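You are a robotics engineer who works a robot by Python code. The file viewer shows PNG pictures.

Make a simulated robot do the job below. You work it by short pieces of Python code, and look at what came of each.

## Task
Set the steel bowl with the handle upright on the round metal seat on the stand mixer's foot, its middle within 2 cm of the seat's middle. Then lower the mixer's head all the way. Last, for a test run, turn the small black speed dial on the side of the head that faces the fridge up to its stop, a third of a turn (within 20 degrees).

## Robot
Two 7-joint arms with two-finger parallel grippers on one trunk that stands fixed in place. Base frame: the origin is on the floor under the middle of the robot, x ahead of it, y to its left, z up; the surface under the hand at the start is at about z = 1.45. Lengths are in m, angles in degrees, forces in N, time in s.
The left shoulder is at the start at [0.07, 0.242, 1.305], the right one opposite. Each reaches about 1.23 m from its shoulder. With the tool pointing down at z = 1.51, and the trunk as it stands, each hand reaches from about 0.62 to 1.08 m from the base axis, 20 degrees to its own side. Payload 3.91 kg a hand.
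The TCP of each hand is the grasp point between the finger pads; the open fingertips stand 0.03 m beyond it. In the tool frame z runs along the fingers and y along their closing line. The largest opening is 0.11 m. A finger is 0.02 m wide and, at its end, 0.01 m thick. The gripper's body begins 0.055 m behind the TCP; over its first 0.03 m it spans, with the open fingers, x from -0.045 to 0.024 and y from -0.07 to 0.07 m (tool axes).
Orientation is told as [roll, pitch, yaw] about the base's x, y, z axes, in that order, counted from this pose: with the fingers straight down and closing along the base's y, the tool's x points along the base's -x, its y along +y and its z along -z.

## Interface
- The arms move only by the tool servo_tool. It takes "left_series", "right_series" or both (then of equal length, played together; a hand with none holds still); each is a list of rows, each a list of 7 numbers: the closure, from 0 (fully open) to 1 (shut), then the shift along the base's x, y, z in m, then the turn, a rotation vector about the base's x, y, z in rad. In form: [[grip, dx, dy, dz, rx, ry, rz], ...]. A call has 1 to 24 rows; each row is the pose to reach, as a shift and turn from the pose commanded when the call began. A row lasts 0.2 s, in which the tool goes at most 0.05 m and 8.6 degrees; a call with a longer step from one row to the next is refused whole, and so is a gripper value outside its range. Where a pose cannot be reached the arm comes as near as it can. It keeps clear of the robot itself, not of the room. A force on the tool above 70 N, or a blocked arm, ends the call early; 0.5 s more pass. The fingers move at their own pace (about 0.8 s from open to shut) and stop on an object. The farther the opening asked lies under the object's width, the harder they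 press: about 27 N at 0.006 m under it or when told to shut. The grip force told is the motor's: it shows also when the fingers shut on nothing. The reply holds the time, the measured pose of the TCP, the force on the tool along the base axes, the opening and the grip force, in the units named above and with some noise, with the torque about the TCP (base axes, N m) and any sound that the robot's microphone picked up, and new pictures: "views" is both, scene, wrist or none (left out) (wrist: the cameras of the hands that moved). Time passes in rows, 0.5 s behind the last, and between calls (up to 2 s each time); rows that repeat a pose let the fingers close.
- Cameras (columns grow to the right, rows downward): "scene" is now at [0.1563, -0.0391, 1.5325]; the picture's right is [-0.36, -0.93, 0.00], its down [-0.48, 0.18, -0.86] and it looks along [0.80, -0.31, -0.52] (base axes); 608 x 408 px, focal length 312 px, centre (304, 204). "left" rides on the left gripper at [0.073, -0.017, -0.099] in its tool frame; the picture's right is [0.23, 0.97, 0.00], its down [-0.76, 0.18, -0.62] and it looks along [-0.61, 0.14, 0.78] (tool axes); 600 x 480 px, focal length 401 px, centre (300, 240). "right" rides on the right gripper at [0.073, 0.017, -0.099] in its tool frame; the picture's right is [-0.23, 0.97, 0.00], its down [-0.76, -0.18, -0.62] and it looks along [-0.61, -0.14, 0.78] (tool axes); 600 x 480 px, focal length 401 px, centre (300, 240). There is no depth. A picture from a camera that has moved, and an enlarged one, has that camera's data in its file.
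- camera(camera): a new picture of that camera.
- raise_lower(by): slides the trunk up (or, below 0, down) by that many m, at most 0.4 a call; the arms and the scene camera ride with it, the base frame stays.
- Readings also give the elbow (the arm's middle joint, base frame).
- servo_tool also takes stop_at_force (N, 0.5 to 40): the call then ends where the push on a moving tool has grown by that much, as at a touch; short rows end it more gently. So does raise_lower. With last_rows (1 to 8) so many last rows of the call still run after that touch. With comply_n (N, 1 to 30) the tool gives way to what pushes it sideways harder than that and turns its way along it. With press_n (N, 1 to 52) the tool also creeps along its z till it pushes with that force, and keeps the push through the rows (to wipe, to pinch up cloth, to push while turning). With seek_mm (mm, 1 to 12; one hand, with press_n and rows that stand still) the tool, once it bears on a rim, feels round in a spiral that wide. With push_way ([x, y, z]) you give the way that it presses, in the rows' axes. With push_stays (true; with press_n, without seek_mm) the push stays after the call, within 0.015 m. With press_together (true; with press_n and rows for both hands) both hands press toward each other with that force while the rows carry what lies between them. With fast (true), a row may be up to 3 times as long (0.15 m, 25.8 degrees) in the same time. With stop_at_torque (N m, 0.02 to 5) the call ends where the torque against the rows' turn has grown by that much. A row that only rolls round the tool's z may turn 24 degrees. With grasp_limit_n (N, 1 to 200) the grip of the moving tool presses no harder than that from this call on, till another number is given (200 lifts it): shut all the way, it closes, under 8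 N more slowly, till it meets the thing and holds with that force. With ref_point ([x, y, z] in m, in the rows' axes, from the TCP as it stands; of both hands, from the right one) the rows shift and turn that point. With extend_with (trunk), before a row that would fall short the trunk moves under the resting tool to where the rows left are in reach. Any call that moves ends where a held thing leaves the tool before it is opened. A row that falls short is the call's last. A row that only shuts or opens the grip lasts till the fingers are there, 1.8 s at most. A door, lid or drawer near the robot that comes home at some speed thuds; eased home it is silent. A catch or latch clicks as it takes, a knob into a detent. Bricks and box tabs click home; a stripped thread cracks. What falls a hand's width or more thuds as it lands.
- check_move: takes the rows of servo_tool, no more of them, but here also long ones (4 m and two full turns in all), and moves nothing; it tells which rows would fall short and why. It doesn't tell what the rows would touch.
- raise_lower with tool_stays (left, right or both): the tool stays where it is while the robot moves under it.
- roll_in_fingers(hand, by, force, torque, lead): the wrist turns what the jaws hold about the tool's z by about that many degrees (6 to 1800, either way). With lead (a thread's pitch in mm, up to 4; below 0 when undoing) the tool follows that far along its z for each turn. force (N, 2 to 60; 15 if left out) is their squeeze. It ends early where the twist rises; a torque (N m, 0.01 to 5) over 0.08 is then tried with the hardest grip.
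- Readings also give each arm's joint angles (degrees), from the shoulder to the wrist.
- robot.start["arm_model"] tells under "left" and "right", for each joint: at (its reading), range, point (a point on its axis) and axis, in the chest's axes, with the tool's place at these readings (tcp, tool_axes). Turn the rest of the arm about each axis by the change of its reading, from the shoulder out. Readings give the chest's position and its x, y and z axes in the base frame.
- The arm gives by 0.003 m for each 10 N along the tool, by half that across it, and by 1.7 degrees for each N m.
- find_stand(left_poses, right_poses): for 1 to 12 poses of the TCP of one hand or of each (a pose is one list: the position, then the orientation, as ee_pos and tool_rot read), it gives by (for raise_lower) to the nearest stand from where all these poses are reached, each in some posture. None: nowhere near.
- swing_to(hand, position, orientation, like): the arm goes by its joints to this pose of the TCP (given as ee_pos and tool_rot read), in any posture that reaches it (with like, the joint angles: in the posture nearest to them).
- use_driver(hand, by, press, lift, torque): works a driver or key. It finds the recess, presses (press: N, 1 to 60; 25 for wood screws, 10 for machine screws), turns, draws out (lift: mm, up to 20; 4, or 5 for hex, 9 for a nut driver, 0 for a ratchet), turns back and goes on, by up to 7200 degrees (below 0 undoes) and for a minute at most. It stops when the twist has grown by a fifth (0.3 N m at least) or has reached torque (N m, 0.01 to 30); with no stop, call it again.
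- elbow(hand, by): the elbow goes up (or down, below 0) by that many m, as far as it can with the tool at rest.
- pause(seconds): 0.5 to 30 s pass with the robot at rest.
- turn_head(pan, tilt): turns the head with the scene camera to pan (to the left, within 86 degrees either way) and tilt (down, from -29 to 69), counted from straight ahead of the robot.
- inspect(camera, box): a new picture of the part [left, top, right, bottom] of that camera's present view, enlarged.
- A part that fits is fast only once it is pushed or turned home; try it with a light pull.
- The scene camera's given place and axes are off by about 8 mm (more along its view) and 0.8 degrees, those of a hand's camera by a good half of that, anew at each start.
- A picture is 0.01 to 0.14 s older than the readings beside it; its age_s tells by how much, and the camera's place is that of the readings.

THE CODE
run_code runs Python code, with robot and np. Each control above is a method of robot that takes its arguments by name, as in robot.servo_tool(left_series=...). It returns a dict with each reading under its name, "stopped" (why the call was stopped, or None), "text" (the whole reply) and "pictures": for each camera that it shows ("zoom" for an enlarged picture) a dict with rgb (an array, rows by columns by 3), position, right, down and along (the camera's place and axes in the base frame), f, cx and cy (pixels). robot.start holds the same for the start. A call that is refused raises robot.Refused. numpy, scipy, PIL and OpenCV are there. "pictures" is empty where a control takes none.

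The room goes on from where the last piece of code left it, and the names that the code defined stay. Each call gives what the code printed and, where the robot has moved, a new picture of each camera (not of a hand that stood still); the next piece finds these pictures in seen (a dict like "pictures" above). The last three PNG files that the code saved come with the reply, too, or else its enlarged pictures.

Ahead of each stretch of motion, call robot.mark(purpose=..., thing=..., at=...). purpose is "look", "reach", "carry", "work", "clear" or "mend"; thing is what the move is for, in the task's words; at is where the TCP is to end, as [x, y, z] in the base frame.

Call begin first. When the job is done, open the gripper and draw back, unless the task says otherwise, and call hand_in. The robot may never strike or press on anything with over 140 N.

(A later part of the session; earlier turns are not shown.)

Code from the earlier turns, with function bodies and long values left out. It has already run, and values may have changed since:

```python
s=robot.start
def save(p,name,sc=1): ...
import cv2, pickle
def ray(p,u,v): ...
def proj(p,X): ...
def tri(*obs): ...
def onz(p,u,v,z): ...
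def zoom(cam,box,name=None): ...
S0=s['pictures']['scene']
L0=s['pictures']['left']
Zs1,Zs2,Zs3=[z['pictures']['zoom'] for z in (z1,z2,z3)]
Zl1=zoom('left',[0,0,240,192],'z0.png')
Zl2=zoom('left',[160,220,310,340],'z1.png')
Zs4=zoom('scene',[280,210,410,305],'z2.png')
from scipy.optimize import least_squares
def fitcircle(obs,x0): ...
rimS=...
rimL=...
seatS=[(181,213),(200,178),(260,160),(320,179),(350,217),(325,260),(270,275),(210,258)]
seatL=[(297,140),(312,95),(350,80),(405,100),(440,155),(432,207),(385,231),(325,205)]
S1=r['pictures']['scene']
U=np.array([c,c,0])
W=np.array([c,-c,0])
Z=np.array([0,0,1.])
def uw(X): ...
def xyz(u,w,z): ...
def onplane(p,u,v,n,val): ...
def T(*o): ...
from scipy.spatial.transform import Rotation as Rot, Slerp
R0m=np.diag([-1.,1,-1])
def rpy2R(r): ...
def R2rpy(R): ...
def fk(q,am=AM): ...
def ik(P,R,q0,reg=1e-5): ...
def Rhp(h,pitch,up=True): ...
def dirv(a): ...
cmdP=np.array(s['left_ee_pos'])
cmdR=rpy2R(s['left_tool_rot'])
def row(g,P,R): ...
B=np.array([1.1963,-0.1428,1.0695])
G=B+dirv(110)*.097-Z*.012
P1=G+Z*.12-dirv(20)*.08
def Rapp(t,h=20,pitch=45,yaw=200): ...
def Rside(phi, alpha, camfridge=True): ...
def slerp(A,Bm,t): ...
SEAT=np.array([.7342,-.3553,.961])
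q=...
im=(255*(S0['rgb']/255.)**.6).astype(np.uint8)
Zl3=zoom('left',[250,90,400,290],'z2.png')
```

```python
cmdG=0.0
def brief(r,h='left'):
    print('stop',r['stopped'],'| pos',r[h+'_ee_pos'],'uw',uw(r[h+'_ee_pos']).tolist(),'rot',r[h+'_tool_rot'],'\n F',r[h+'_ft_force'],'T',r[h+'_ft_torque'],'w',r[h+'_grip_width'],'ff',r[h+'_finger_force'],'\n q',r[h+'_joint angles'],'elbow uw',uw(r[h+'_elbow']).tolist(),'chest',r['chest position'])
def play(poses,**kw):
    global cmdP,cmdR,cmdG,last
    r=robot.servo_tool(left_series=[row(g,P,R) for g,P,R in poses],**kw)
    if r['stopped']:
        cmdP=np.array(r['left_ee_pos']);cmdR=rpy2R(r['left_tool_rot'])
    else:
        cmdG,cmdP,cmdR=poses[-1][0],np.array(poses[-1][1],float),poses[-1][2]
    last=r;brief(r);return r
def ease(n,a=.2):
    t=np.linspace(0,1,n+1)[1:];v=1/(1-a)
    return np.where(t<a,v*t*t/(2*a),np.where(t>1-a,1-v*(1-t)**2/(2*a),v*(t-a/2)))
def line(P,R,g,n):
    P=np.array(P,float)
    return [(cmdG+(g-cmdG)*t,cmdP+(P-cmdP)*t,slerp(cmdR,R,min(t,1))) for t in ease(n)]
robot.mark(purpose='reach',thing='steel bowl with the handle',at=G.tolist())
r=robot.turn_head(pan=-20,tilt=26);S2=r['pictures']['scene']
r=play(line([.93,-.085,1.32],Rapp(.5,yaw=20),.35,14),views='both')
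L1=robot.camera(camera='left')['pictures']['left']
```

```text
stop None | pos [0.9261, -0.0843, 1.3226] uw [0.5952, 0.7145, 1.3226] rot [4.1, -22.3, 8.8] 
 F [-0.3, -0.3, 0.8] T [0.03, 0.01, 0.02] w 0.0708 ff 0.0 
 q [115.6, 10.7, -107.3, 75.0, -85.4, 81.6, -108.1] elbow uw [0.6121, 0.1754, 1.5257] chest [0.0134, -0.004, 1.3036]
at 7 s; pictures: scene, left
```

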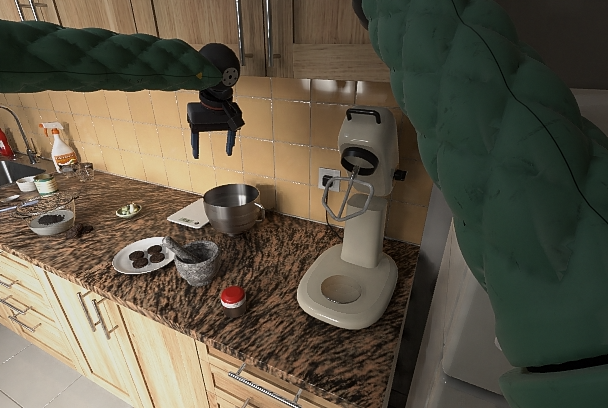

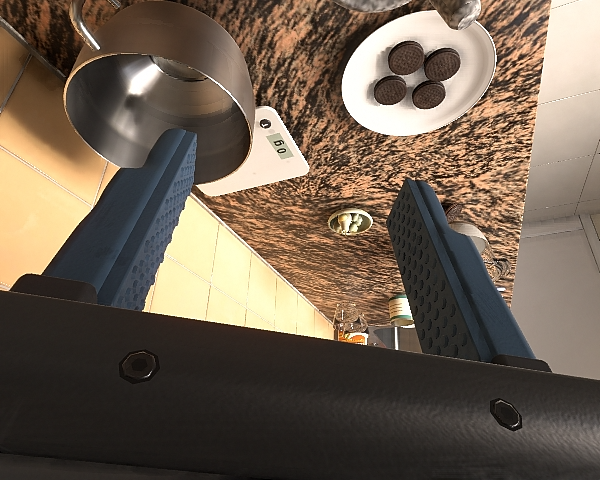

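```python
Zl4=zoom('left',[30,0,290,208],'z0.png')
print(robot.camera(camera='left').keys(), L1['position'], r['pictures']['left']['position'],Zl4['position'])
def overlay(p,curves,name,sc=2):
    im=cv2.resize(p['rgb'],None,fx=sc,fy=sc,interpolation=cv2.INTER_CUBIC)
    cols=[(0,255,0),(255,0,0),(0,200,255),(255,255,0),(255,0,255)]
    for i,cv in enumerate(curves):
        for u,v in np.atleast_2d(proj(p,cv)):
            cv2.circle(im,(int(u*sc),int(v*sc)),2,cols[i%5],-1)
    save(im,name)
def circ(C,rad,a=np.array([1.,0,0]),b=np.array([0,1.,0]),n=60):
    t=np.linspace(0,2*np.pi,n,endpoint=False);return np.array(C)+rad*(np.outer(np.cos(t),a)+np.outer(np.sin(t),b))
overlay(Zl4,[circ(B,.0983)],'z1.png')
Zs6=zoom('scene',[160,35,280,170],'z2.png')
```

```text
dict_keys(['stopped', 'text', 'taken', 'pictures']) [ 0.8272 -0.124   1.3842] [ 0.8272 -0.124   1.3842] [ 0.8272 -0.124   1.3842]
at 7 s; pictures: z0.png, z1.png, z2.png
```

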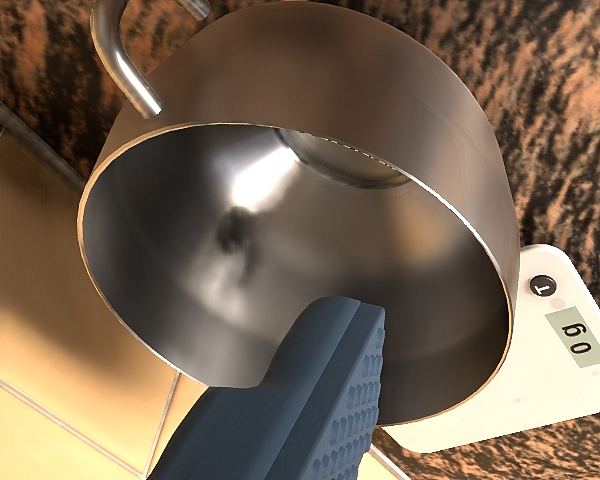

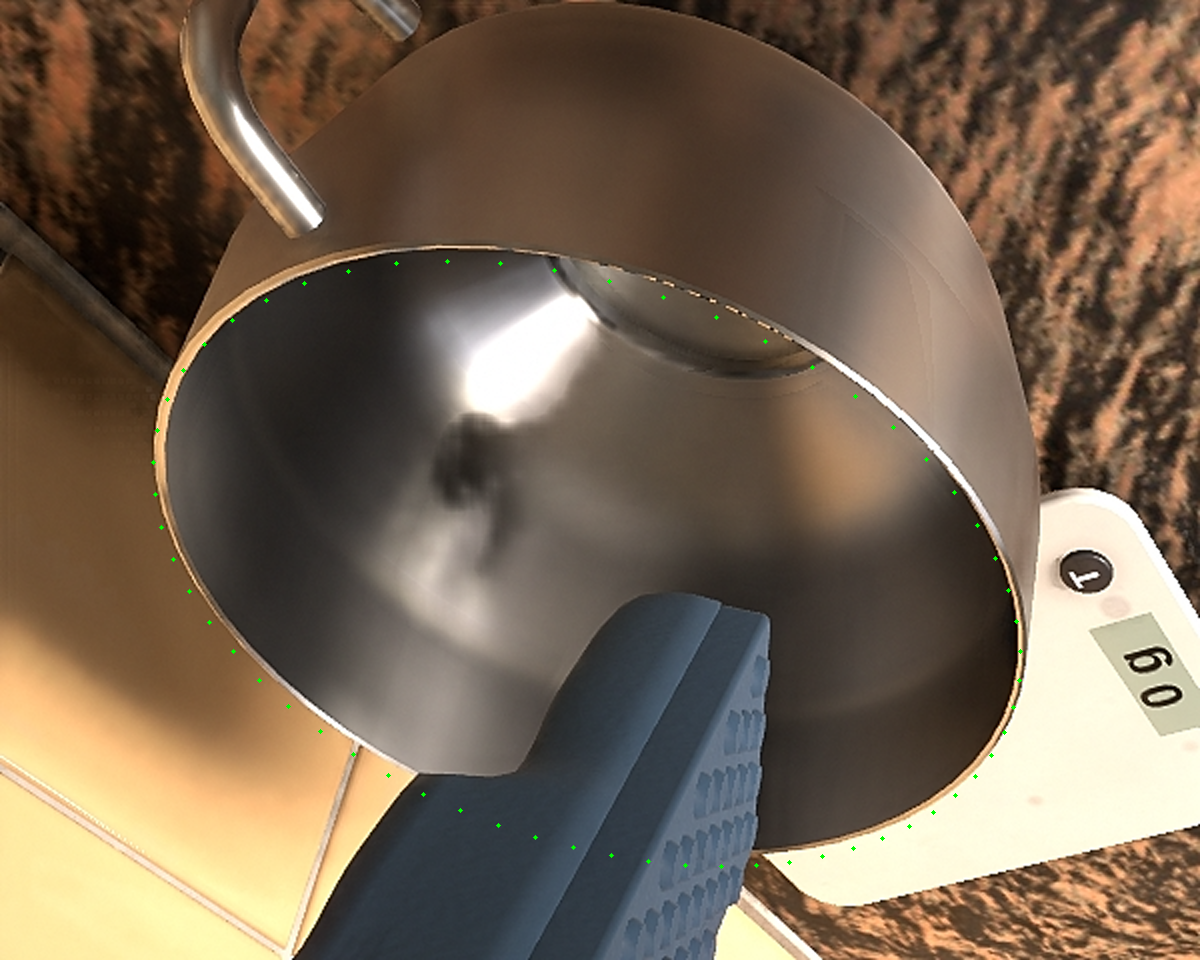

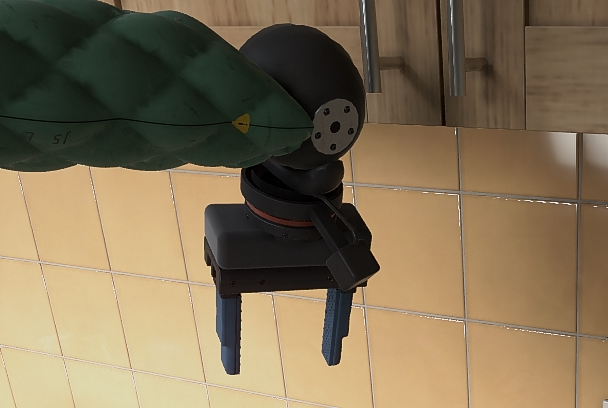

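```python
rimL1=[(79,228),(87,187),(110,157),(165,131),(225,123),(300,131),(370,155),(450,208),(497,268),(511,320),(501,362),(450,408),(390,425),(178,372),(125,325),(91,275)]
print(fitcircle([(Zl4,rimL1),(Zl2,rimL)],[1,-.1,1.05,.1]))
print(fitcircle([(Zl4,rimL1),(Zl2,rimL),(Zs2,rimS)],[1,-.1,1.05,.1])[0])
print('T',tri((Zl2,461,242),(Zl4,543,286)), 'handle',tri((Zl2,158,157),(Zl4,153,114)))
P=np.array(r['left_ee_pos']);R=rpy2R(r['left_tool_rot'])
tips=[P+R@np.array([x,y,.03]) for y in (-.0354,.0354) for x in (-.01,.01)]
print(proj(Zs6,tips),proj(L1,tips))
```

```text
(array([ 1.2051, -0.1434,  1.059 ,  0.1002]), array([ 0.0003,  0.0012,  0.0017,  0.0014,  0.0016,  0.0021,  0.0023,
        0.0018,  0.0013,  0.0008, -0.0002, -0.0017, -0.0017, -0.0001,
       -0.0015, -0.0007, -0.0005, -0.0012, -0.0018, -0.0039, -0.0029,
       -0.0021, -0.0002, -0.0003,  0.0016,  0.0019,  0.0018, -0.0008]))
[ 1.192  -0.1426  1.0712  0.0977]
T (array([ 1.2759, -0.006 ,  0.9268]), [0.0018, 0.0018]) handle (array([ 1.1194, -0.2109,  1.0602]), [0.001, 0.001])
[[319.9264635  358.32785737]
 [327.28524361 373.07933374]
 [233.91729011 366.13470013]
 [240.34315744 381.67071133]] [[199.31815332 186.46808942]
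 [203.94846228 136.53279223]
 [380.92976595 222.14248261]
 [400.31353451 178.67980932]]
at 7 s; pictures: none, as the robot has not moved
```

```python
B=np.array([1.193,-0.1426,1.070]);G=B+dirv(110)*.097-Z*.012;Rg=Rhp(20,45,False)
r=play(line(G+Z*.075-dirv(20)*.045,Rg,.55,9),views='both')
L2=robot.camera(camera='left')['pictures']['left']
overlay(L2,[circ(B,.0977),[G]],'z0.png')
Zs7=zoom('scene',[170,130,290,240]);overlay(Zs7,[circ(B,.0977),[G]],'z1.png')
```

```text
stop None | pos [1.1165, -0.0652, 1.1348] uw [0.7434, 0.8356, 1.1348] rot [-0.3, -45.0, 19.9] 
 F [1.0, 0.1, 0.5] T [-0.01, 0.0, -0.01] w 0.0497 ff 0.1 
 q [101.3, 0.1, -119.8, 51.2, -108.8, 60.8, -97.0] elbow uw [0.5772, 0.276, 1.392] chest [0.014, -0.0049, 1.3051]
at 9 s; pictures: scene, left, z0.png, z1.png
```

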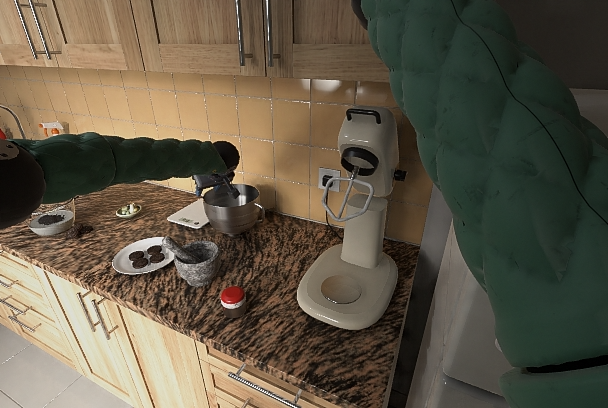

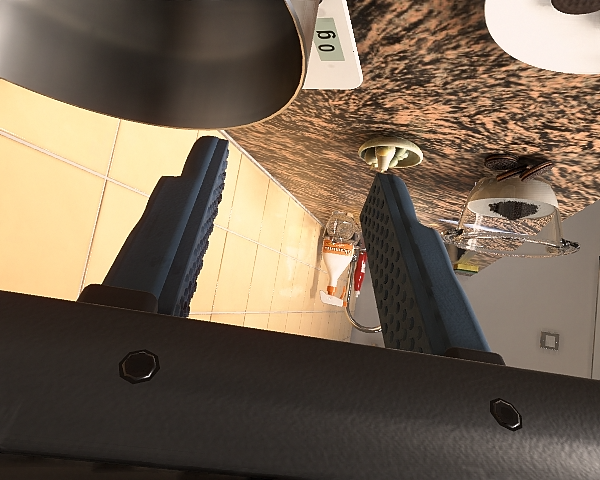

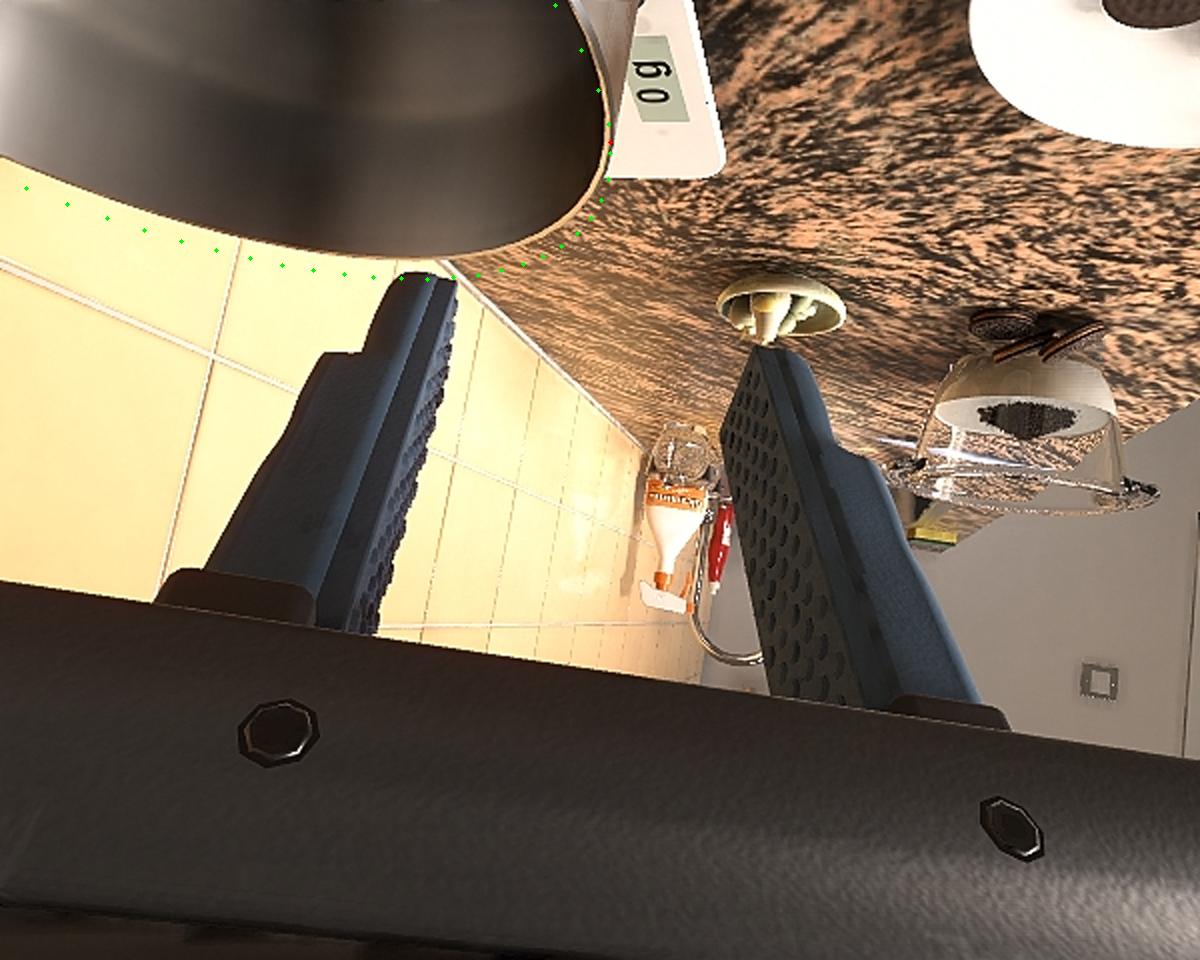

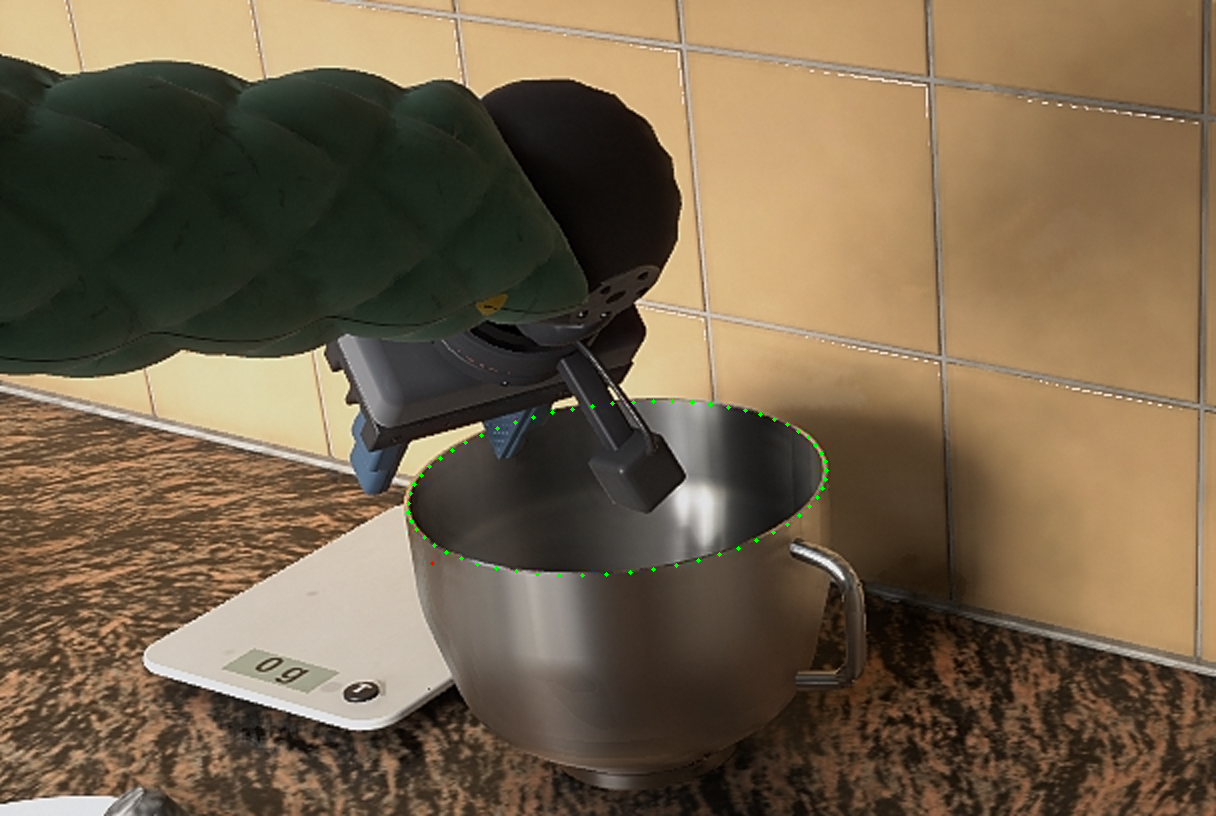

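```python
rimL2=[(u/2,v/2) for u,v in [(2,157),(120,202),(240,236),(380,257),(480,254),(560,222),(600,178),(609,120),(599,58),(574,2)]]
def fitc2(obs,x0):
    def res(x):
        out=[]
        for p,pts in obs:
            cv=proj(p,circ(x[:3],x[3],n=3000))
            for u,v in pts:
                d=cv-np.array([u,v]);i=np.argmin((d**2).sum(1));tn=cv[(i+1)%3000]-cv[i-1];tn/=np.linalg.norm(tn)
                out.append((d[i,0]*tn[1]-d[i,1]*tn[0])/p['f']*np.linalg.norm(x[:3]-p['position']))
        return out
    rr=least_squares(res,x0,diff_step=1e-4);return np.round(rr.x,4),np.round(np.abs(rr.fun).max(),4)
print(fitc2([(Zl4,rimL1),(L2,rimL2)],[*B,.098]))
print(fitc2([(Zl4,rimL1),(L2,rimL2),(Zl2,rimL)],[*B,.098]))
print(fitc2([(Zl4,rimL1),(L2,rimL2),(Zl2,rimL),(Zs2,rimS)],[*B,.098]))
print('scale corner',tri((Zl2,579,335),(L2,360,86)))
print(cmdP-np.array(r['left_ee_pos']))
```

```text
(array([ 1.2013, -0.1431,  1.0602,  0.1   ]), np.float64(0.0011))
(array([ 1.203 , -0.143 ,  1.06  ,  0.1003]), np.float64(0.0041))
(array([ 1.1955, -0.143 ,  1.0671,  0.0983]), np.float64(0.0039))
scale corner (array([1.3518, 0.1017, 0.928 ]), [0.0022, 0.0022])
[ 0.00103788 -0.00164072 -0.0018    ]
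at 9 s; pictures: none, as the robot has not moved
```

```python
B=np.array([1.199,-0.143,1.062]);G=B+dirv(110)*.0975-Z*.011-dirv(20)*.004
ps=line(G,Rg,.65,6)
t=robot.check_move(left_series=[row(*p) for p in ps])['text'];print(G,t)
if 'short' not in t:
    robot.mark(purpose='reach',thing='steel bowl with the handle',at=G.tolist())
    r=play(ps,views='wrist');L3=r['pictures']['left']
    overlay(L3,[circ(B,.099),[G]],'z0.png')
    if np.linalg.norm(r['left_ft_force'])<4:
        r=play([(1,G,Rg)],views='both')
```

```text
[ 1.16189427 -0.05274805  1.051     ] every row is in reach
stop None | pos [1.1594, -0.0499, 1.0532] uw [0.7845, 0.8551, 1.0532] rot [-0.3, -44.9, 19.9] 
 F [0.5, -0.7, 0.0] T [0.01, -0.01, 0.02] w 0.0388 ff 0.2 
 q [92.9, -4.3, -120.3, 36.4, -108.9, 55.1, -103.2] elbow uw [0.5487, 0.3108, 1.3131] chest [0.0145, -0.0052, 1.3051]
stop None | pos [1.1581, -0.0508, 1.0529] uw [0.783, 0.8548, 1.0529] rot [-0.4, -44.8, 20.1] 
 F [-0.4, 0.7, -0.1] T [-0.13, -0.04, 0.05] w 0.0075 ff 26.9 
 q [92.8, -4.4, -120.1, 36.1, -108.7, 55.1, -103.4] elbow uw [0.5491, 0.3123, 1.3118] chest [0.0142, -0.005, 1.3051]
at 13 s; pictures: scene, left, z0.png
```

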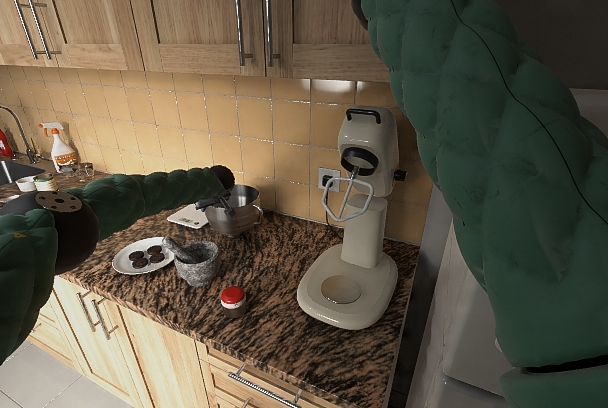

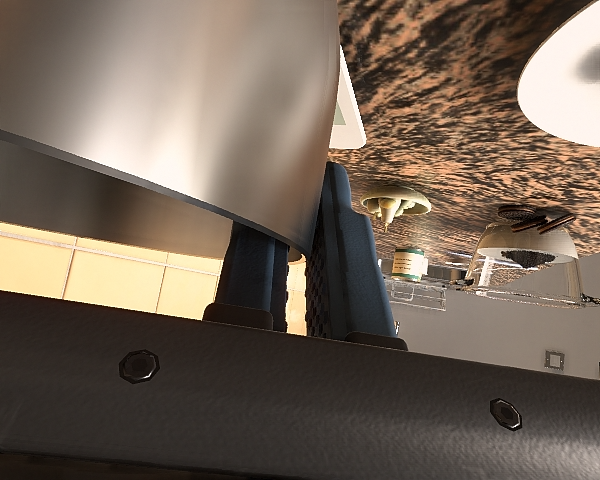

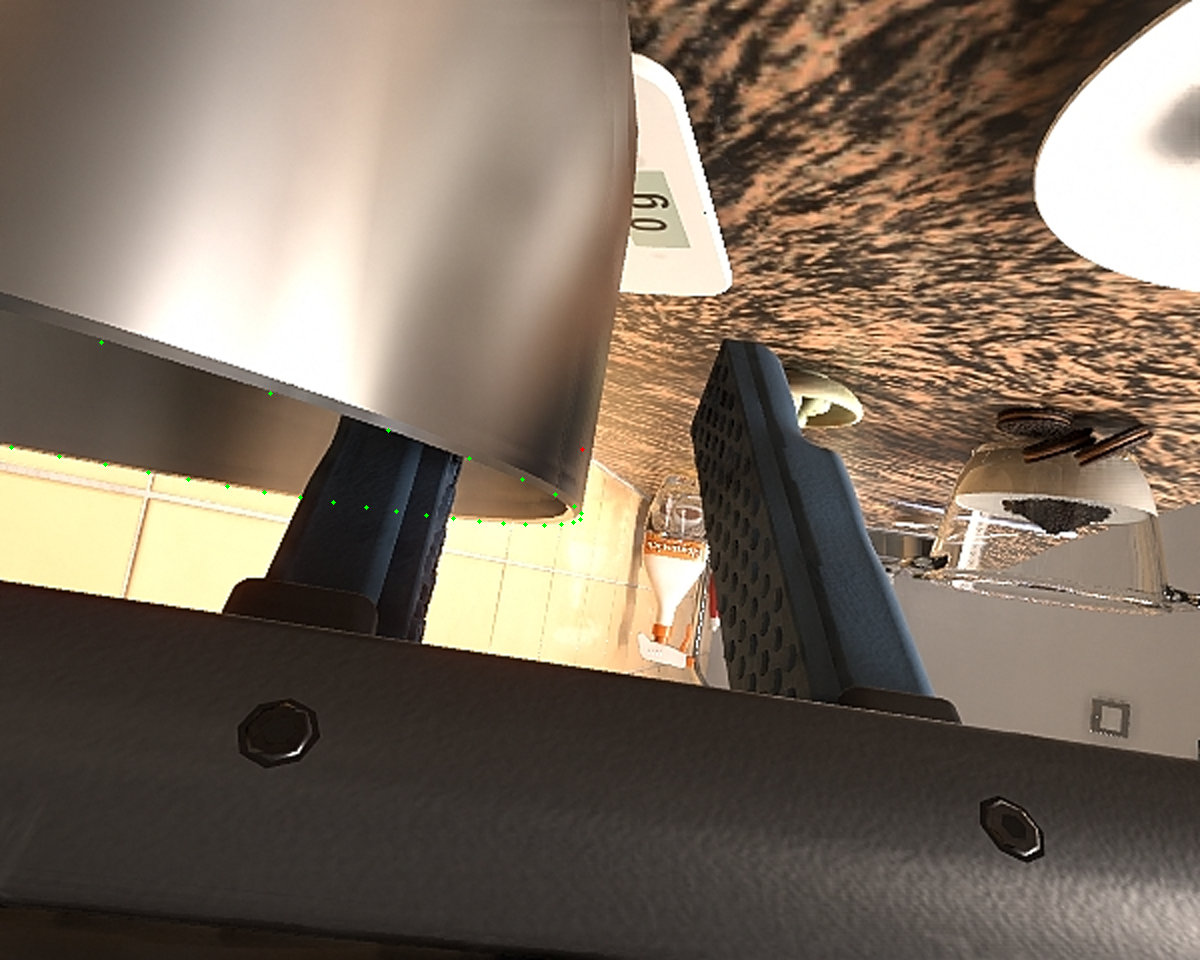

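```python
Lg=r['pictures']['left'];Pg=np.array(r['left_ee_pos']);Rgm=rpy2R(r['left_tool_rot'])
robot.mark(purpose='carry',thing='steel bowl with the handle',at=(SEAT+dirv(25)*.097+Z*.135).tolist())
ps=[(1,G+Z*.08*t+(-U*.03-W*.025)*t*t,Rg) for t in ease(7,.3)]
r=play(ps,views='both');L4=robot.camera(camera='left')['pictures']['left']
Bn=B+np.array(r['left_ee_pos'])-Pg
Zs8=zoom('scene',[175,130,295,240]);overlay(Zs8,[circ(Bn,.099)],'z1.png')
overlay(L4,[circ(Bn,.099)],'z0.png')
```

```text
stop None | pos [1.1241, -0.0545, 1.1324] uw [0.7563, 0.8334, 1.1324] rot [0.3, -45.0, 19.5] 
 F [1.7, 0.5, -5.5] T [0.44, 0.09, 0.0] w 0.0095 ff 27.1 
 q [100.8, 0.4, -119.5, 50.3, -109.1, 60.7, -98.2] elbow uw [0.5809, 0.2774, 1.3878] chest [0.0146, -0.0041, 1.3051]
at 14 s; pictures: scene, left, z1.png, z0.png
```

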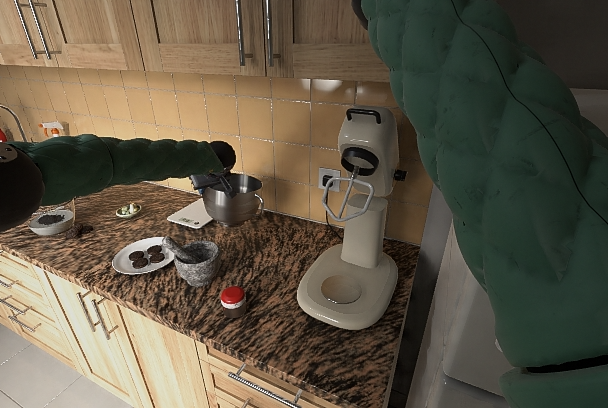

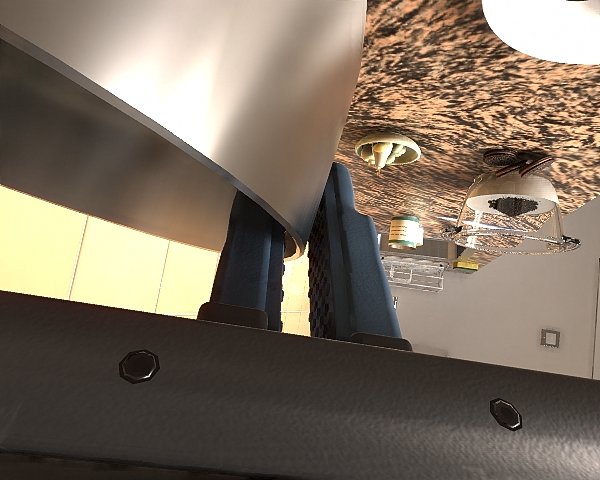

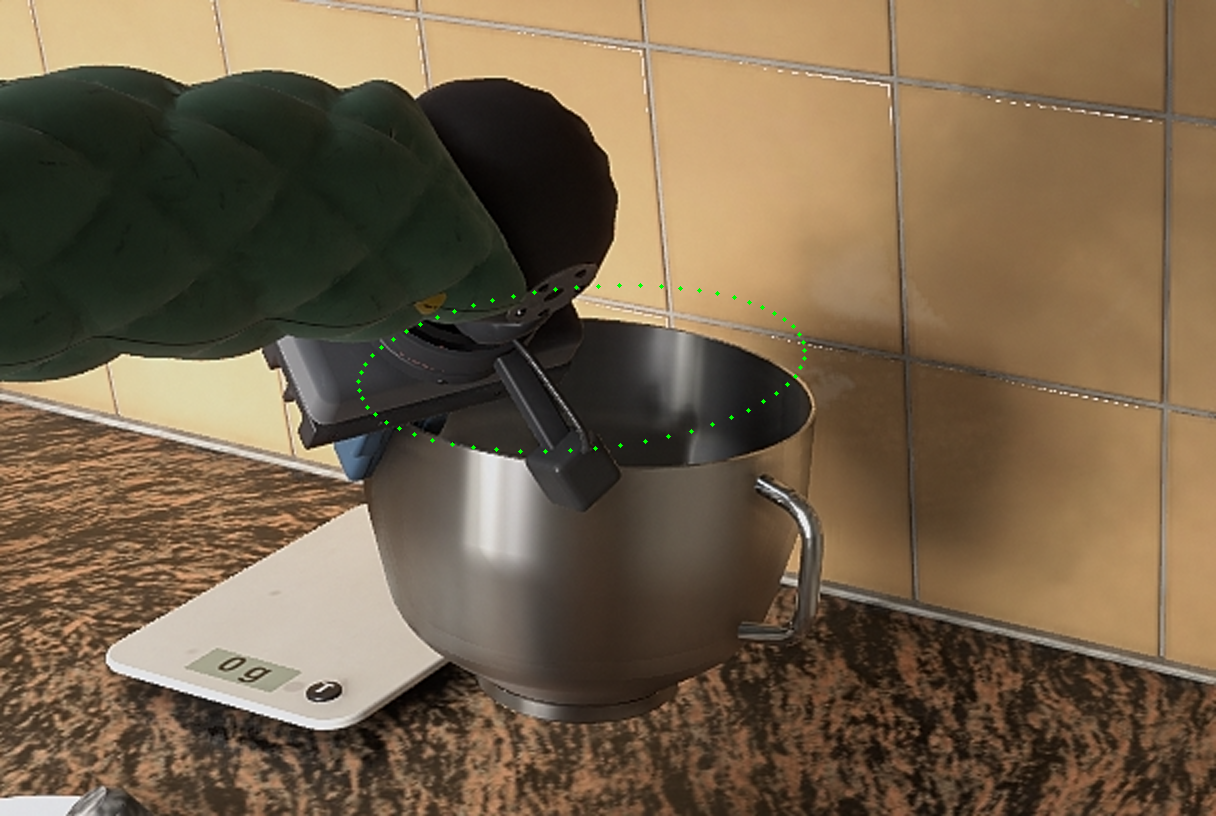

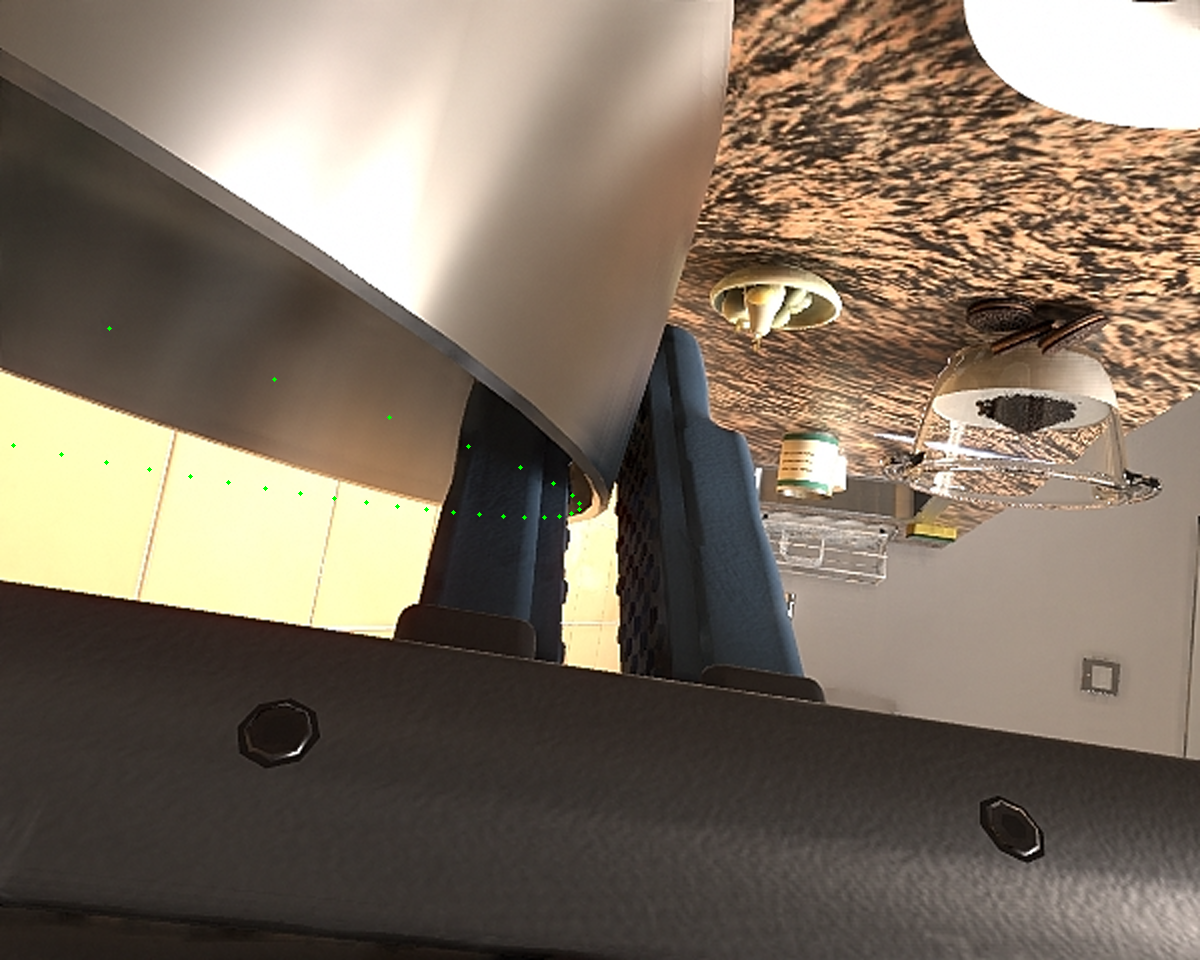

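```python
def basis(n):
    n=n/np.linalg.norm(n);a=np.cross([0,1,0],n);a/=np.linalg.norm(a);return a,np.cross(n,a)
def circn(C,rad,n,N=60): a,b=basis(np.array(n,float));return circ(C,rad,a,b,N)
def cres(p,pts,C,rad,n,off=0):
    cv=proj(p,circn(C+off,rad,n,3000));out=[]
    for u,v in pts:
        d=cv-np.array([u,v]);i=np.argmin((d**2).sum(1));tn=cv[(i+1)%3000]-cv[i-1];tn/=np.linalg.norm(tn)
        out.append((d[i,0]*tn[1]-d[i,1]*tn[0])/p['f']*np.linalg.norm(C-p['position']))
    return out
def fit3(obs,x0,rad=.0995):
    f=lambda x:np.concatenate([cres(p,pts,x[:3],rad,[x[3]-1,x[4]-1,1],off) for p,pts,off in obs])
    rr=least_squares(f,np.array(x0)+[0,0,0,1,1],diff_step=1e-4);n=np.array([rr.x[3]-1,rr.x[4]-1,1]);return rr.x[:3],n/np.linalg.norm(n),np.round(np.abs(rr.fun).max(),4)
h2=lambda l:[(u/2,v/2) for u,v in l]
rimL4=h2([(0,50),(200,168),(400,303),(480,362),(560,428),(604,478),(606,505),(575,521),(440,503),(340,480),(175,432),(0,371)])
rimS8=h2([(590,319),(680,329),(760,358),(805,388),(816,412),(795,440),(730,463),(660,470),(520,459),(450,444)])
soff=np.array([1.192,-.1426,1.0712])+ (np.array([1.192,-.1426,1.0712])-S2['position'])*(.0995/.0977-1)-B
print(soff)
C,n,e=fit3([(L4,rimL4,0),(Zs8,rimS8,soff)],[*(Bn-Z*.02),0,-.2]);print(C,n,e,np.degrees(np.arccos(n[2])),Bn)
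print(fit3([(L4,rimL4,0)],[*(Bn-Z*.02),0,-.2]))
a=r['pictures']['left']['rgb'];b=robot.camera(camera='left')['pictures']['left']['rgb']
save(np.dstack([a[...,1],b[...,1],b[...,1]]),'z0.png')
```

```text
[ 0.01203541 -0.0015216   0.00055926]
[ 1.15228338 -0.14878433  1.12725825] [ 0.01848318 -0.15592181  0.98759646] 0.0011 9.033591249101374 [ 1.165  -0.1467  1.1415]
(array([ 1.15185139, -0.1489814 ,  1.12749092]), array([ 0.01943764, -0.15068894,  0.98839012]), np.float64(0.0004))
at 14 s; pictures: z0.png
```

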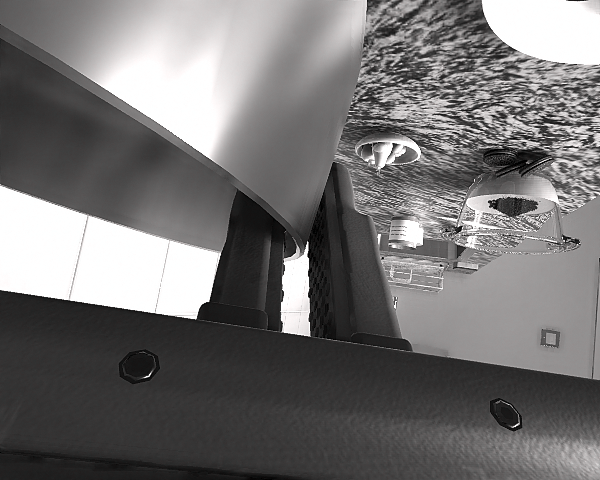

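```python
Pm=np.array(r['left_ee_pos']);Rm=rpy2R(r['left_tool_rot'])
Ct=Rm.T@(C-Pm);nt=Rm.T@n
lev=np.cross(cmdR@nt,Z);lev=lev/np.linalg.norm(lev)*np.arcsin(np.linalg.norm(lev))*1.07
Rlev=Rot.from_rotvec(lev).as_matrix()@cmdR
Rz=lambda a:Rot.from_euler('z',a,degrees=True).as_matrix()
def bez(pts,t):
    pts=[np.array(p,float) for p in pts]
    while len(pts)>1: pts=[a+(b-a)*t for a,b in zip(pts[:-1],pts[1:])]
    return pts[0]
C0=cmdP+cmdR@Ct
ps=[]
for t in ease(16,.25):
    Rr=Rz(-72*t)@Rot.from_rotvec(lev*min(1,2*t)).as_matrix()@cmdR
    Cc=bez([C0,xyz(.57,.83,1.138),xyz(.45,.785,1.138)],t);ps.append((1,Cc-Rr@Ct,Rr))
Rf=Rz(-80)@Rlev
t=robot.check_move(left_series=[row(*p) for p in ps]+[row(1,xyz(.268,.77,1.135)-Rf@Ct,Rf),row(1,xyz(.268,.77,1.10)-Rf@Ct,Rf)])['text'];print(t)
if 'short' not in t:
    r=play(ps,views='both');L5=robot.camera(camera='left')['pictures']['left']
    Pm=np.array(r['left_ee_pos']);Rm=rpy2R(r['left_tool_rot'])
    overlay(L5,[circn(Pm+Rm@Ct,.0995,Rm@nt)],'z0.png')
    Zs9=zoom('scene',[215,160,415,335]);overlay(Zs9,[circn(Pm+Rm@Ct,.0995,Rm@nt),circ(SEAT,.054)],'z1.png')
```

```text
every row is in reach
stop None | pos [0.9501, -0.1778, 1.1277] uw [0.5461, 0.7975, 1.1277] rot [-12.6, -42.5, -43.5] 
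 F [0.5, 0.2, -6.3] T [0.3, -0.46, -0.01] w 0.011 ff 26.5 
 q [95.6, 15.6, -101.9, 77.2, -81.5, 36.6, -168.6] elbow uw [0.6742, 0.1739, 1.3486] chest [0.0152, -0.0023, 1.3034]
at 18 s; pictures: scene, left, z0.png, z1.png
```

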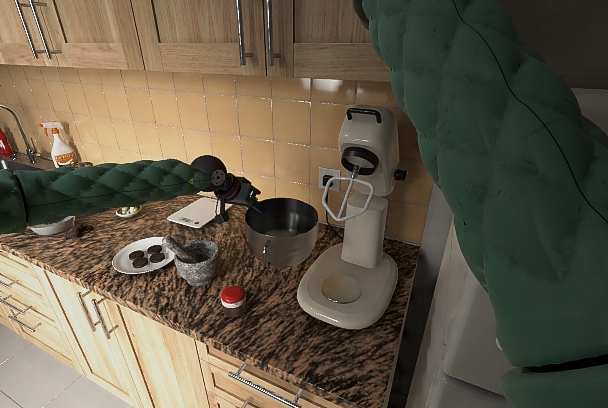

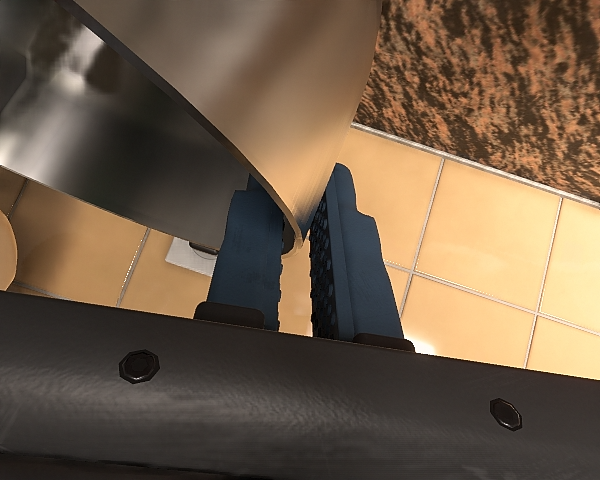

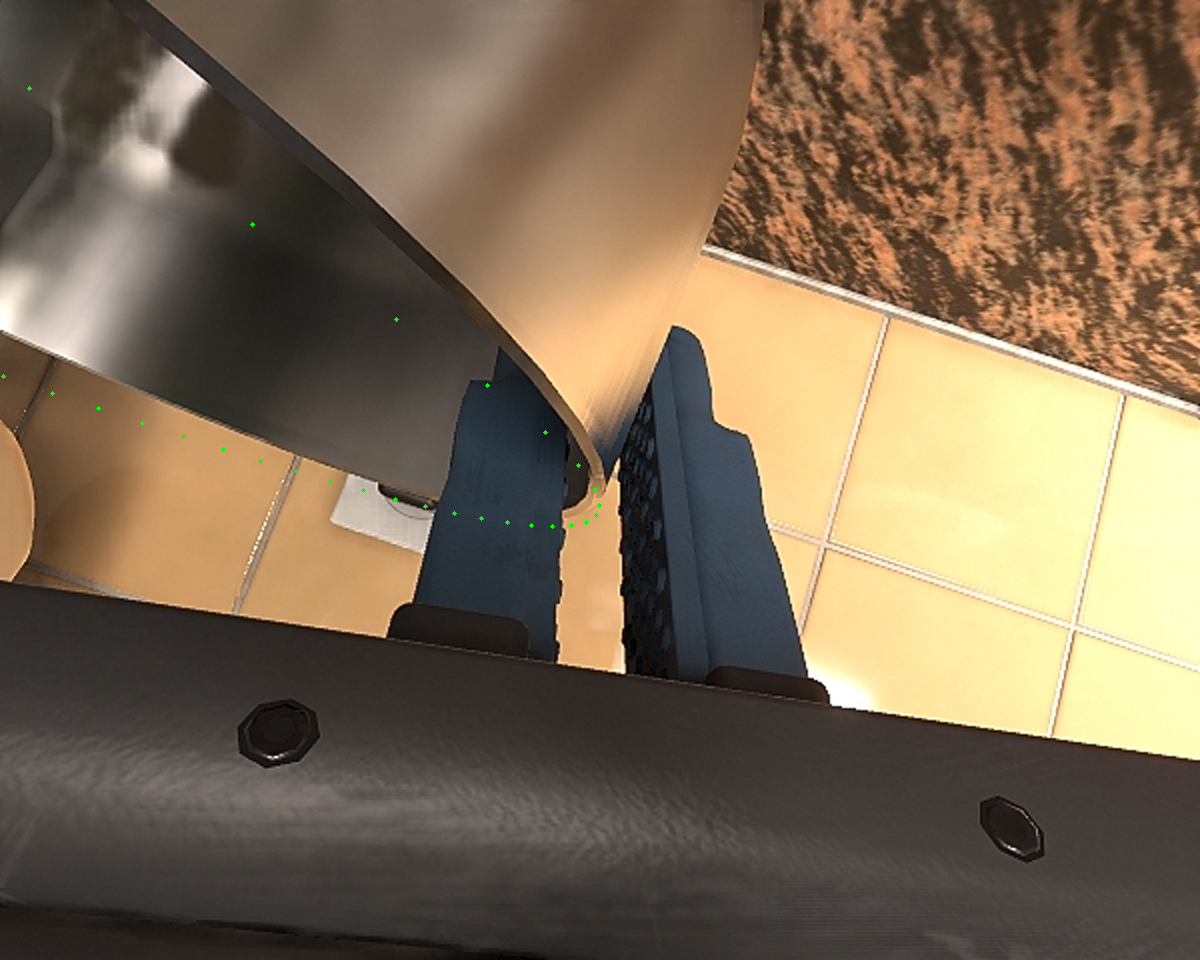

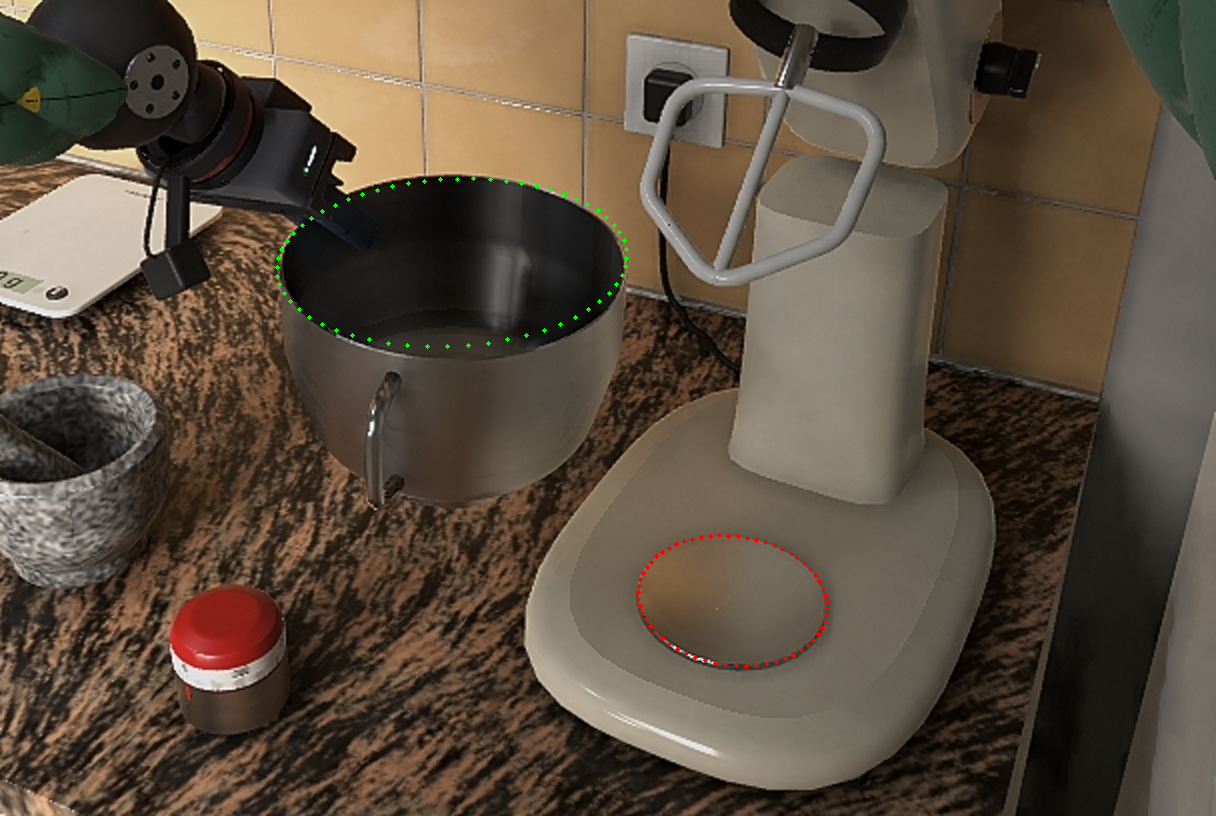

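```python
rimL5=h2([(124,0),(250,105),(400,238),(500,343),(560,415),(598,468),(597,498),(570,513),(440,502),(345,473),(200,415),(55,355),(0,331)])
rimS9=h2([(281,275),(292,235),(360,190),(420,178),(480,176),(550,192),(605,225),(626,265),(610,303),(560,337),(500,354),(430,358),(360,346),(305,315)])
rimL3=h2([(0,303),(200,366),(340,412),(460,456),(550,495),(577,514),(530,522),(455,518),(290,497),(150,472),(0,444)])
def frame(p): return np.c_[p['right'],p['down'],p['along']]
def corr(p,e):
    F=frame(p);F2=F@Rot.from_rotvec(e[3:]).as_matrix()
    q=dict(p);q['position']=np.array(p['position'])+F@e[:3];q['right'],q['down'],q['along']=F2.T;return q
print(np.abs(frame(Zs9)-frame(r['pictures']['scene'])).max())
def cres2(p,pts,C,rad,n):
    # smooth angular residual of rays to a 3D circle
    a,b=basis(np.array(n,float));H=frame(p).T@np.c_[a*rad,b*rad,C-p['position']]
    Hi=np.linalg.inv(H);Q=Hi.T@np.diag([1,1,-1.])@Hi
    pts=np.array(pts,float);m=np.c_[(pts[:,0]-p['cx'])/p['f'],(pts[:,1]-p['cy'])/p['f'],np.ones(len(pts))]
    g=m@Q;return (g*m).sum(1)/(2*np.hypot(g[:,0],g[:,1]))
PTS={'T':[('l',Zl2,461,242),('s',Zs2,176,264),('l',Zl4,543,286)],
 'btip':[('l',Zl1,318,229),('s',Zs3,209,385)],'btop':[('l',Zl1,166,345),('s',Zs3,249,261)],
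 'htop':[('l',Zl2,158,157),('s',Zs2,441,174),('l',Zl4,153,114)],
 'jar':[('l',Zl3,202,93),('s',Zs9,113,309)],
 'sock':[('l',L5,166,261),('s',Zs9,313.5,17)],
 'tile':[('l',L5,412,271.5),('s',Zs9,211.5,42)]}
CIR={'bowl':[[('s',Zs2,rimS),('l',Zl2,rimL),('l',Zl4,rimL1),('l',L2,rimL2),('l',L3,rimL3[:5]+rimL3[7:])],[*B],False,'b'],
 'held':[[('s',Zs9,rimS9),('l',L5,rimL5)],[*(Pm+Rm@Ct)],True,'b'],
 'held0':[[('s',Zs8,rimS8),('l',L4,rimL4)],[*C],True,'b'],
 'seat':[[('s',Zs4,seatS),('l',Zl1,seatL)],[*SEAT],False,'s']}
P1m=np.array([0.9261, -0.0843, 1.3226]);R1m=rpy2R([4.1, -22.3, 8.8])
KNOWN=[('l',L1,301,156.5,(tips[1],tips[3])),('s',Zs6,283,369,(tips[1],tips[3]))]
def BA():
    x0=[0]*12+[.0995,.054];idx={}
    for k,o in PTS.items(): idx[k]=len(x0);x0+=list(tri(*[a[1:] for a in o])[0])
    for k,cc in CIR.items(): idx[k]=len(x0);x0+=list(cc[1])+([0,-.15*(k=='held0')] if cc[2] else [])
    def f(x):
        E={'s':x[:6],'l':x[6:12]}
        out=[x[:12]/np.r_[.005,.005,.009,[.009]*3,.003,.003,.005,[.005]*3]]
        for k,o in PTS.items():
            X=x[idx[k]:idx[k]+3]
            for cam,p,u,v in o: out.append((proj(corr(p,E[cam]),X)-[u,v])/p['f']/.002)
        for k,cc in CIR.items():
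            i=idx[k];nn=[x[i+3],x[i+4],1] if cc[2] else [0,0,1]
            for cam,p,pts in cc[0]: out.append(cres2(corr(p,E[cam]),pts,x[i:i+3],x[12] if cc[3]=='b' else x[13],nn)/np.hypot(.0015,.0008/np.linalg.norm(x[i:i+3]-p['position'])))
        for cam,p,u,v,XX in KNOWN: out.append((proj(corr(p,E[cam]),XX).mean(0)-[u,v])/p['f']/(.01 if cam=='l' else .004))
        return np.concatenate(out)
    rr=least_squares(f,x0,loss='soft_l1',x_scale=.01);x=rr.x;sd=np.sqrt(np.diag(np.linalg.inv(rr.jac.T@rr.jac)))
    print('rms',np.sqrt((rr.fun**2).mean()),'Es',np.round(x[:6],4),'El',np.round(x[6:12],4),'radii',x[12:14])
    res={}
    for k,i in idx.items(): res[k]=x[i:i+5];print(k,np.round(x[i:i+3],4),uw(x[i:i+3]),np.round(sd[i:i+3],4))
    return x[:6],x[6:12],res
Es,El,res=BA();print(res['held'])
```

```text
0.0
rms 1.5088974180256927 Es [-0.0007  0.0029 -0.0021 -0.0037  0.0008  0.0002] El [ 0.0003 -0.0006  0.0043  0.0026  0.0003 -0.0011] radii [0.09861101 0.05466175]
T [ 1.2668 -0.0072  0.9323] [0.8906 0.9009 0.9323] [0.0061 0.0021 0.0058]
btip [ 0.7013 -0.3175  1.1904] [0.2714 0.7204 1.1904] [0.0027 0.0024 0.0034]
btop [ 0.7541 -0.3744  1.2606] [0.2685 0.798  1.2606] [0.0029 0.0024 0.0032]
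htop [ 1.133  -0.2129  1.0431] [0.6506 0.9517 1.0431] [0.0046 0.002  0.0046]
jar [ 0.7972 -0.0761  0.9697] [0.5099 0.6175 0.9697] [0.0038 0.002  0.0051]
sock [ 1.0403 -0.4133  1.1427] [0.4434 1.0278 1.1427] [0.0023 0.0039 0.0014]
tile [ 1.2968 -0.3302  1.0598] [0.6835 1.1505 1.0598] [0.0088 0.0049 0.0027]
bowl [ 1.1996 -0.1419  1.0608] [0.7479 0.9485 1.0608] [0.0015 0.0015 0.0012]
held [ 0.8699 -0.2337  1.1292] [0.4499 0.7804 1.1292] [0.0018 0.002  0.0014]
held0 [ 1.1511 -0.1481  1.1265] [0.7092 0.9187 1.1265] [0.0025 0.0018 0.0013]
seat [ 0.7368 -0.3573  0.9498] [0.2683 0.7737 0.9498] [0.0028 0.0024 0.0043]
[ 0.86994754 -0.23371673  1.12916476 -0.06087423 -0.02050612]
at 18 s; pictures: none, as the robot has not moved
```

```python
PTS['sock']=[('l',L5,166,261),('s',Zs9,364,24)]
Es,El,res=BA();print(res['held'])
SEAT=res['seat'][:3].copy();C=res['held'][:3];n=np.r_[res['held'][3:5],1];n/=np.linalg.norm(n)
print('tilt',np.degrees(np.arccos(n[2])))
Ct=Rm.T@(C-Pm);nt=Rm.T@n;print(Ct,nt)
# bowl foot height from the first picture
for zz in (.905,.91,.915,.92):
    print(zz,proj(corr(Zs2,Es),circ([*res['bowl'][:2],zz],.048))[:,1].max())
lev=np.cross(n,Z);Rlev=Rot.from_rotvec(lev).as_matrix()@cmdR
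Rf=Rz(-5)@Rlev
print(robot.check_move(left_series=[row(1,SEAT+Z*.175-Rf@Ct,Rf),row(1,SEAT+Z*.14-Rf@Ct,Rf)])['text'],uw(SEAT+Z*.175-Rf@Ct),cmdP-Pm)
```

```text
rms 0.3854673032855005 Es [-0.0007  0.0029 -0.0019 -0.0034  0.0009 -0.0008] El [ 0.0003 -0.0006  0.0043  0.0027  0.0003 -0.0012] radii [0.09860375 0.05460574]
T [ 1.2668 -0.0074  0.9322] [0.8906 0.901  0.9322] [0.0061 0.0021 0.0058]
btip [ 0.7011 -0.3174  1.1909] [0.2713 0.7202 1.1909] [0.0027 0.0024 0.0034]
btop [ 0.7538 -0.3743  1.2611] [0.2684 0.7977 1.2611] [0.0029 0.0023 0.0032]
htop [ 1.1328 -0.2129  1.0433] [0.6504 0.9516 1.0433] [0.0045 0.002  0.0046]
jar [ 0.7969 -0.0764  0.9701] [0.5095 0.6175 0.9701] [0.0038 0.002  0.0051]
sock [ 1.0967 -0.5197  1.14  ] [0.4081 1.143  1.14  ] [0.0024 0.0041 0.0015]
tile [ 1.2972 -0.3305  1.0597] [0.6836 1.151  1.0597] [0.0088 0.0049 0.0027]
bowl [ 1.1995 -0.142   1.0609] [0.7478 0.9486 1.0609] [0.0014 0.0015 0.0012]
held [ 0.8702 -0.234   1.1292] [0.4499 0.7808 1.1292] [0.0018 0.0019 0.0014]
held0 [ 1.1511 -0.1482  1.1266] [0.7092 0.9187 1.1266] [0.0025 0.0018 0.0013]
seat [ 0.7364 -0.3573  0.9507] [0.2681 0.7734 0.9507] [0.0027 0.0024 0.004 ]
[ 0.87020549 -0.23398381  1.12917388 -0.060852   -0.01986526]
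tilt 3.6626463947801313
[ 0.01321826 -0.09652238  0.00711568] [-0.65179419 -0.21981381 -0.72584174]
0.905 332.1743761080654
0.91 327.0010407936479
0.915 321.804287549434
0.92 316.5839570072132
every row is in reach [0.3623 0.798  1.1183] [ 0.0033893  -0.00294548 -0.00088354]
at 18 s; pictures: scene
```

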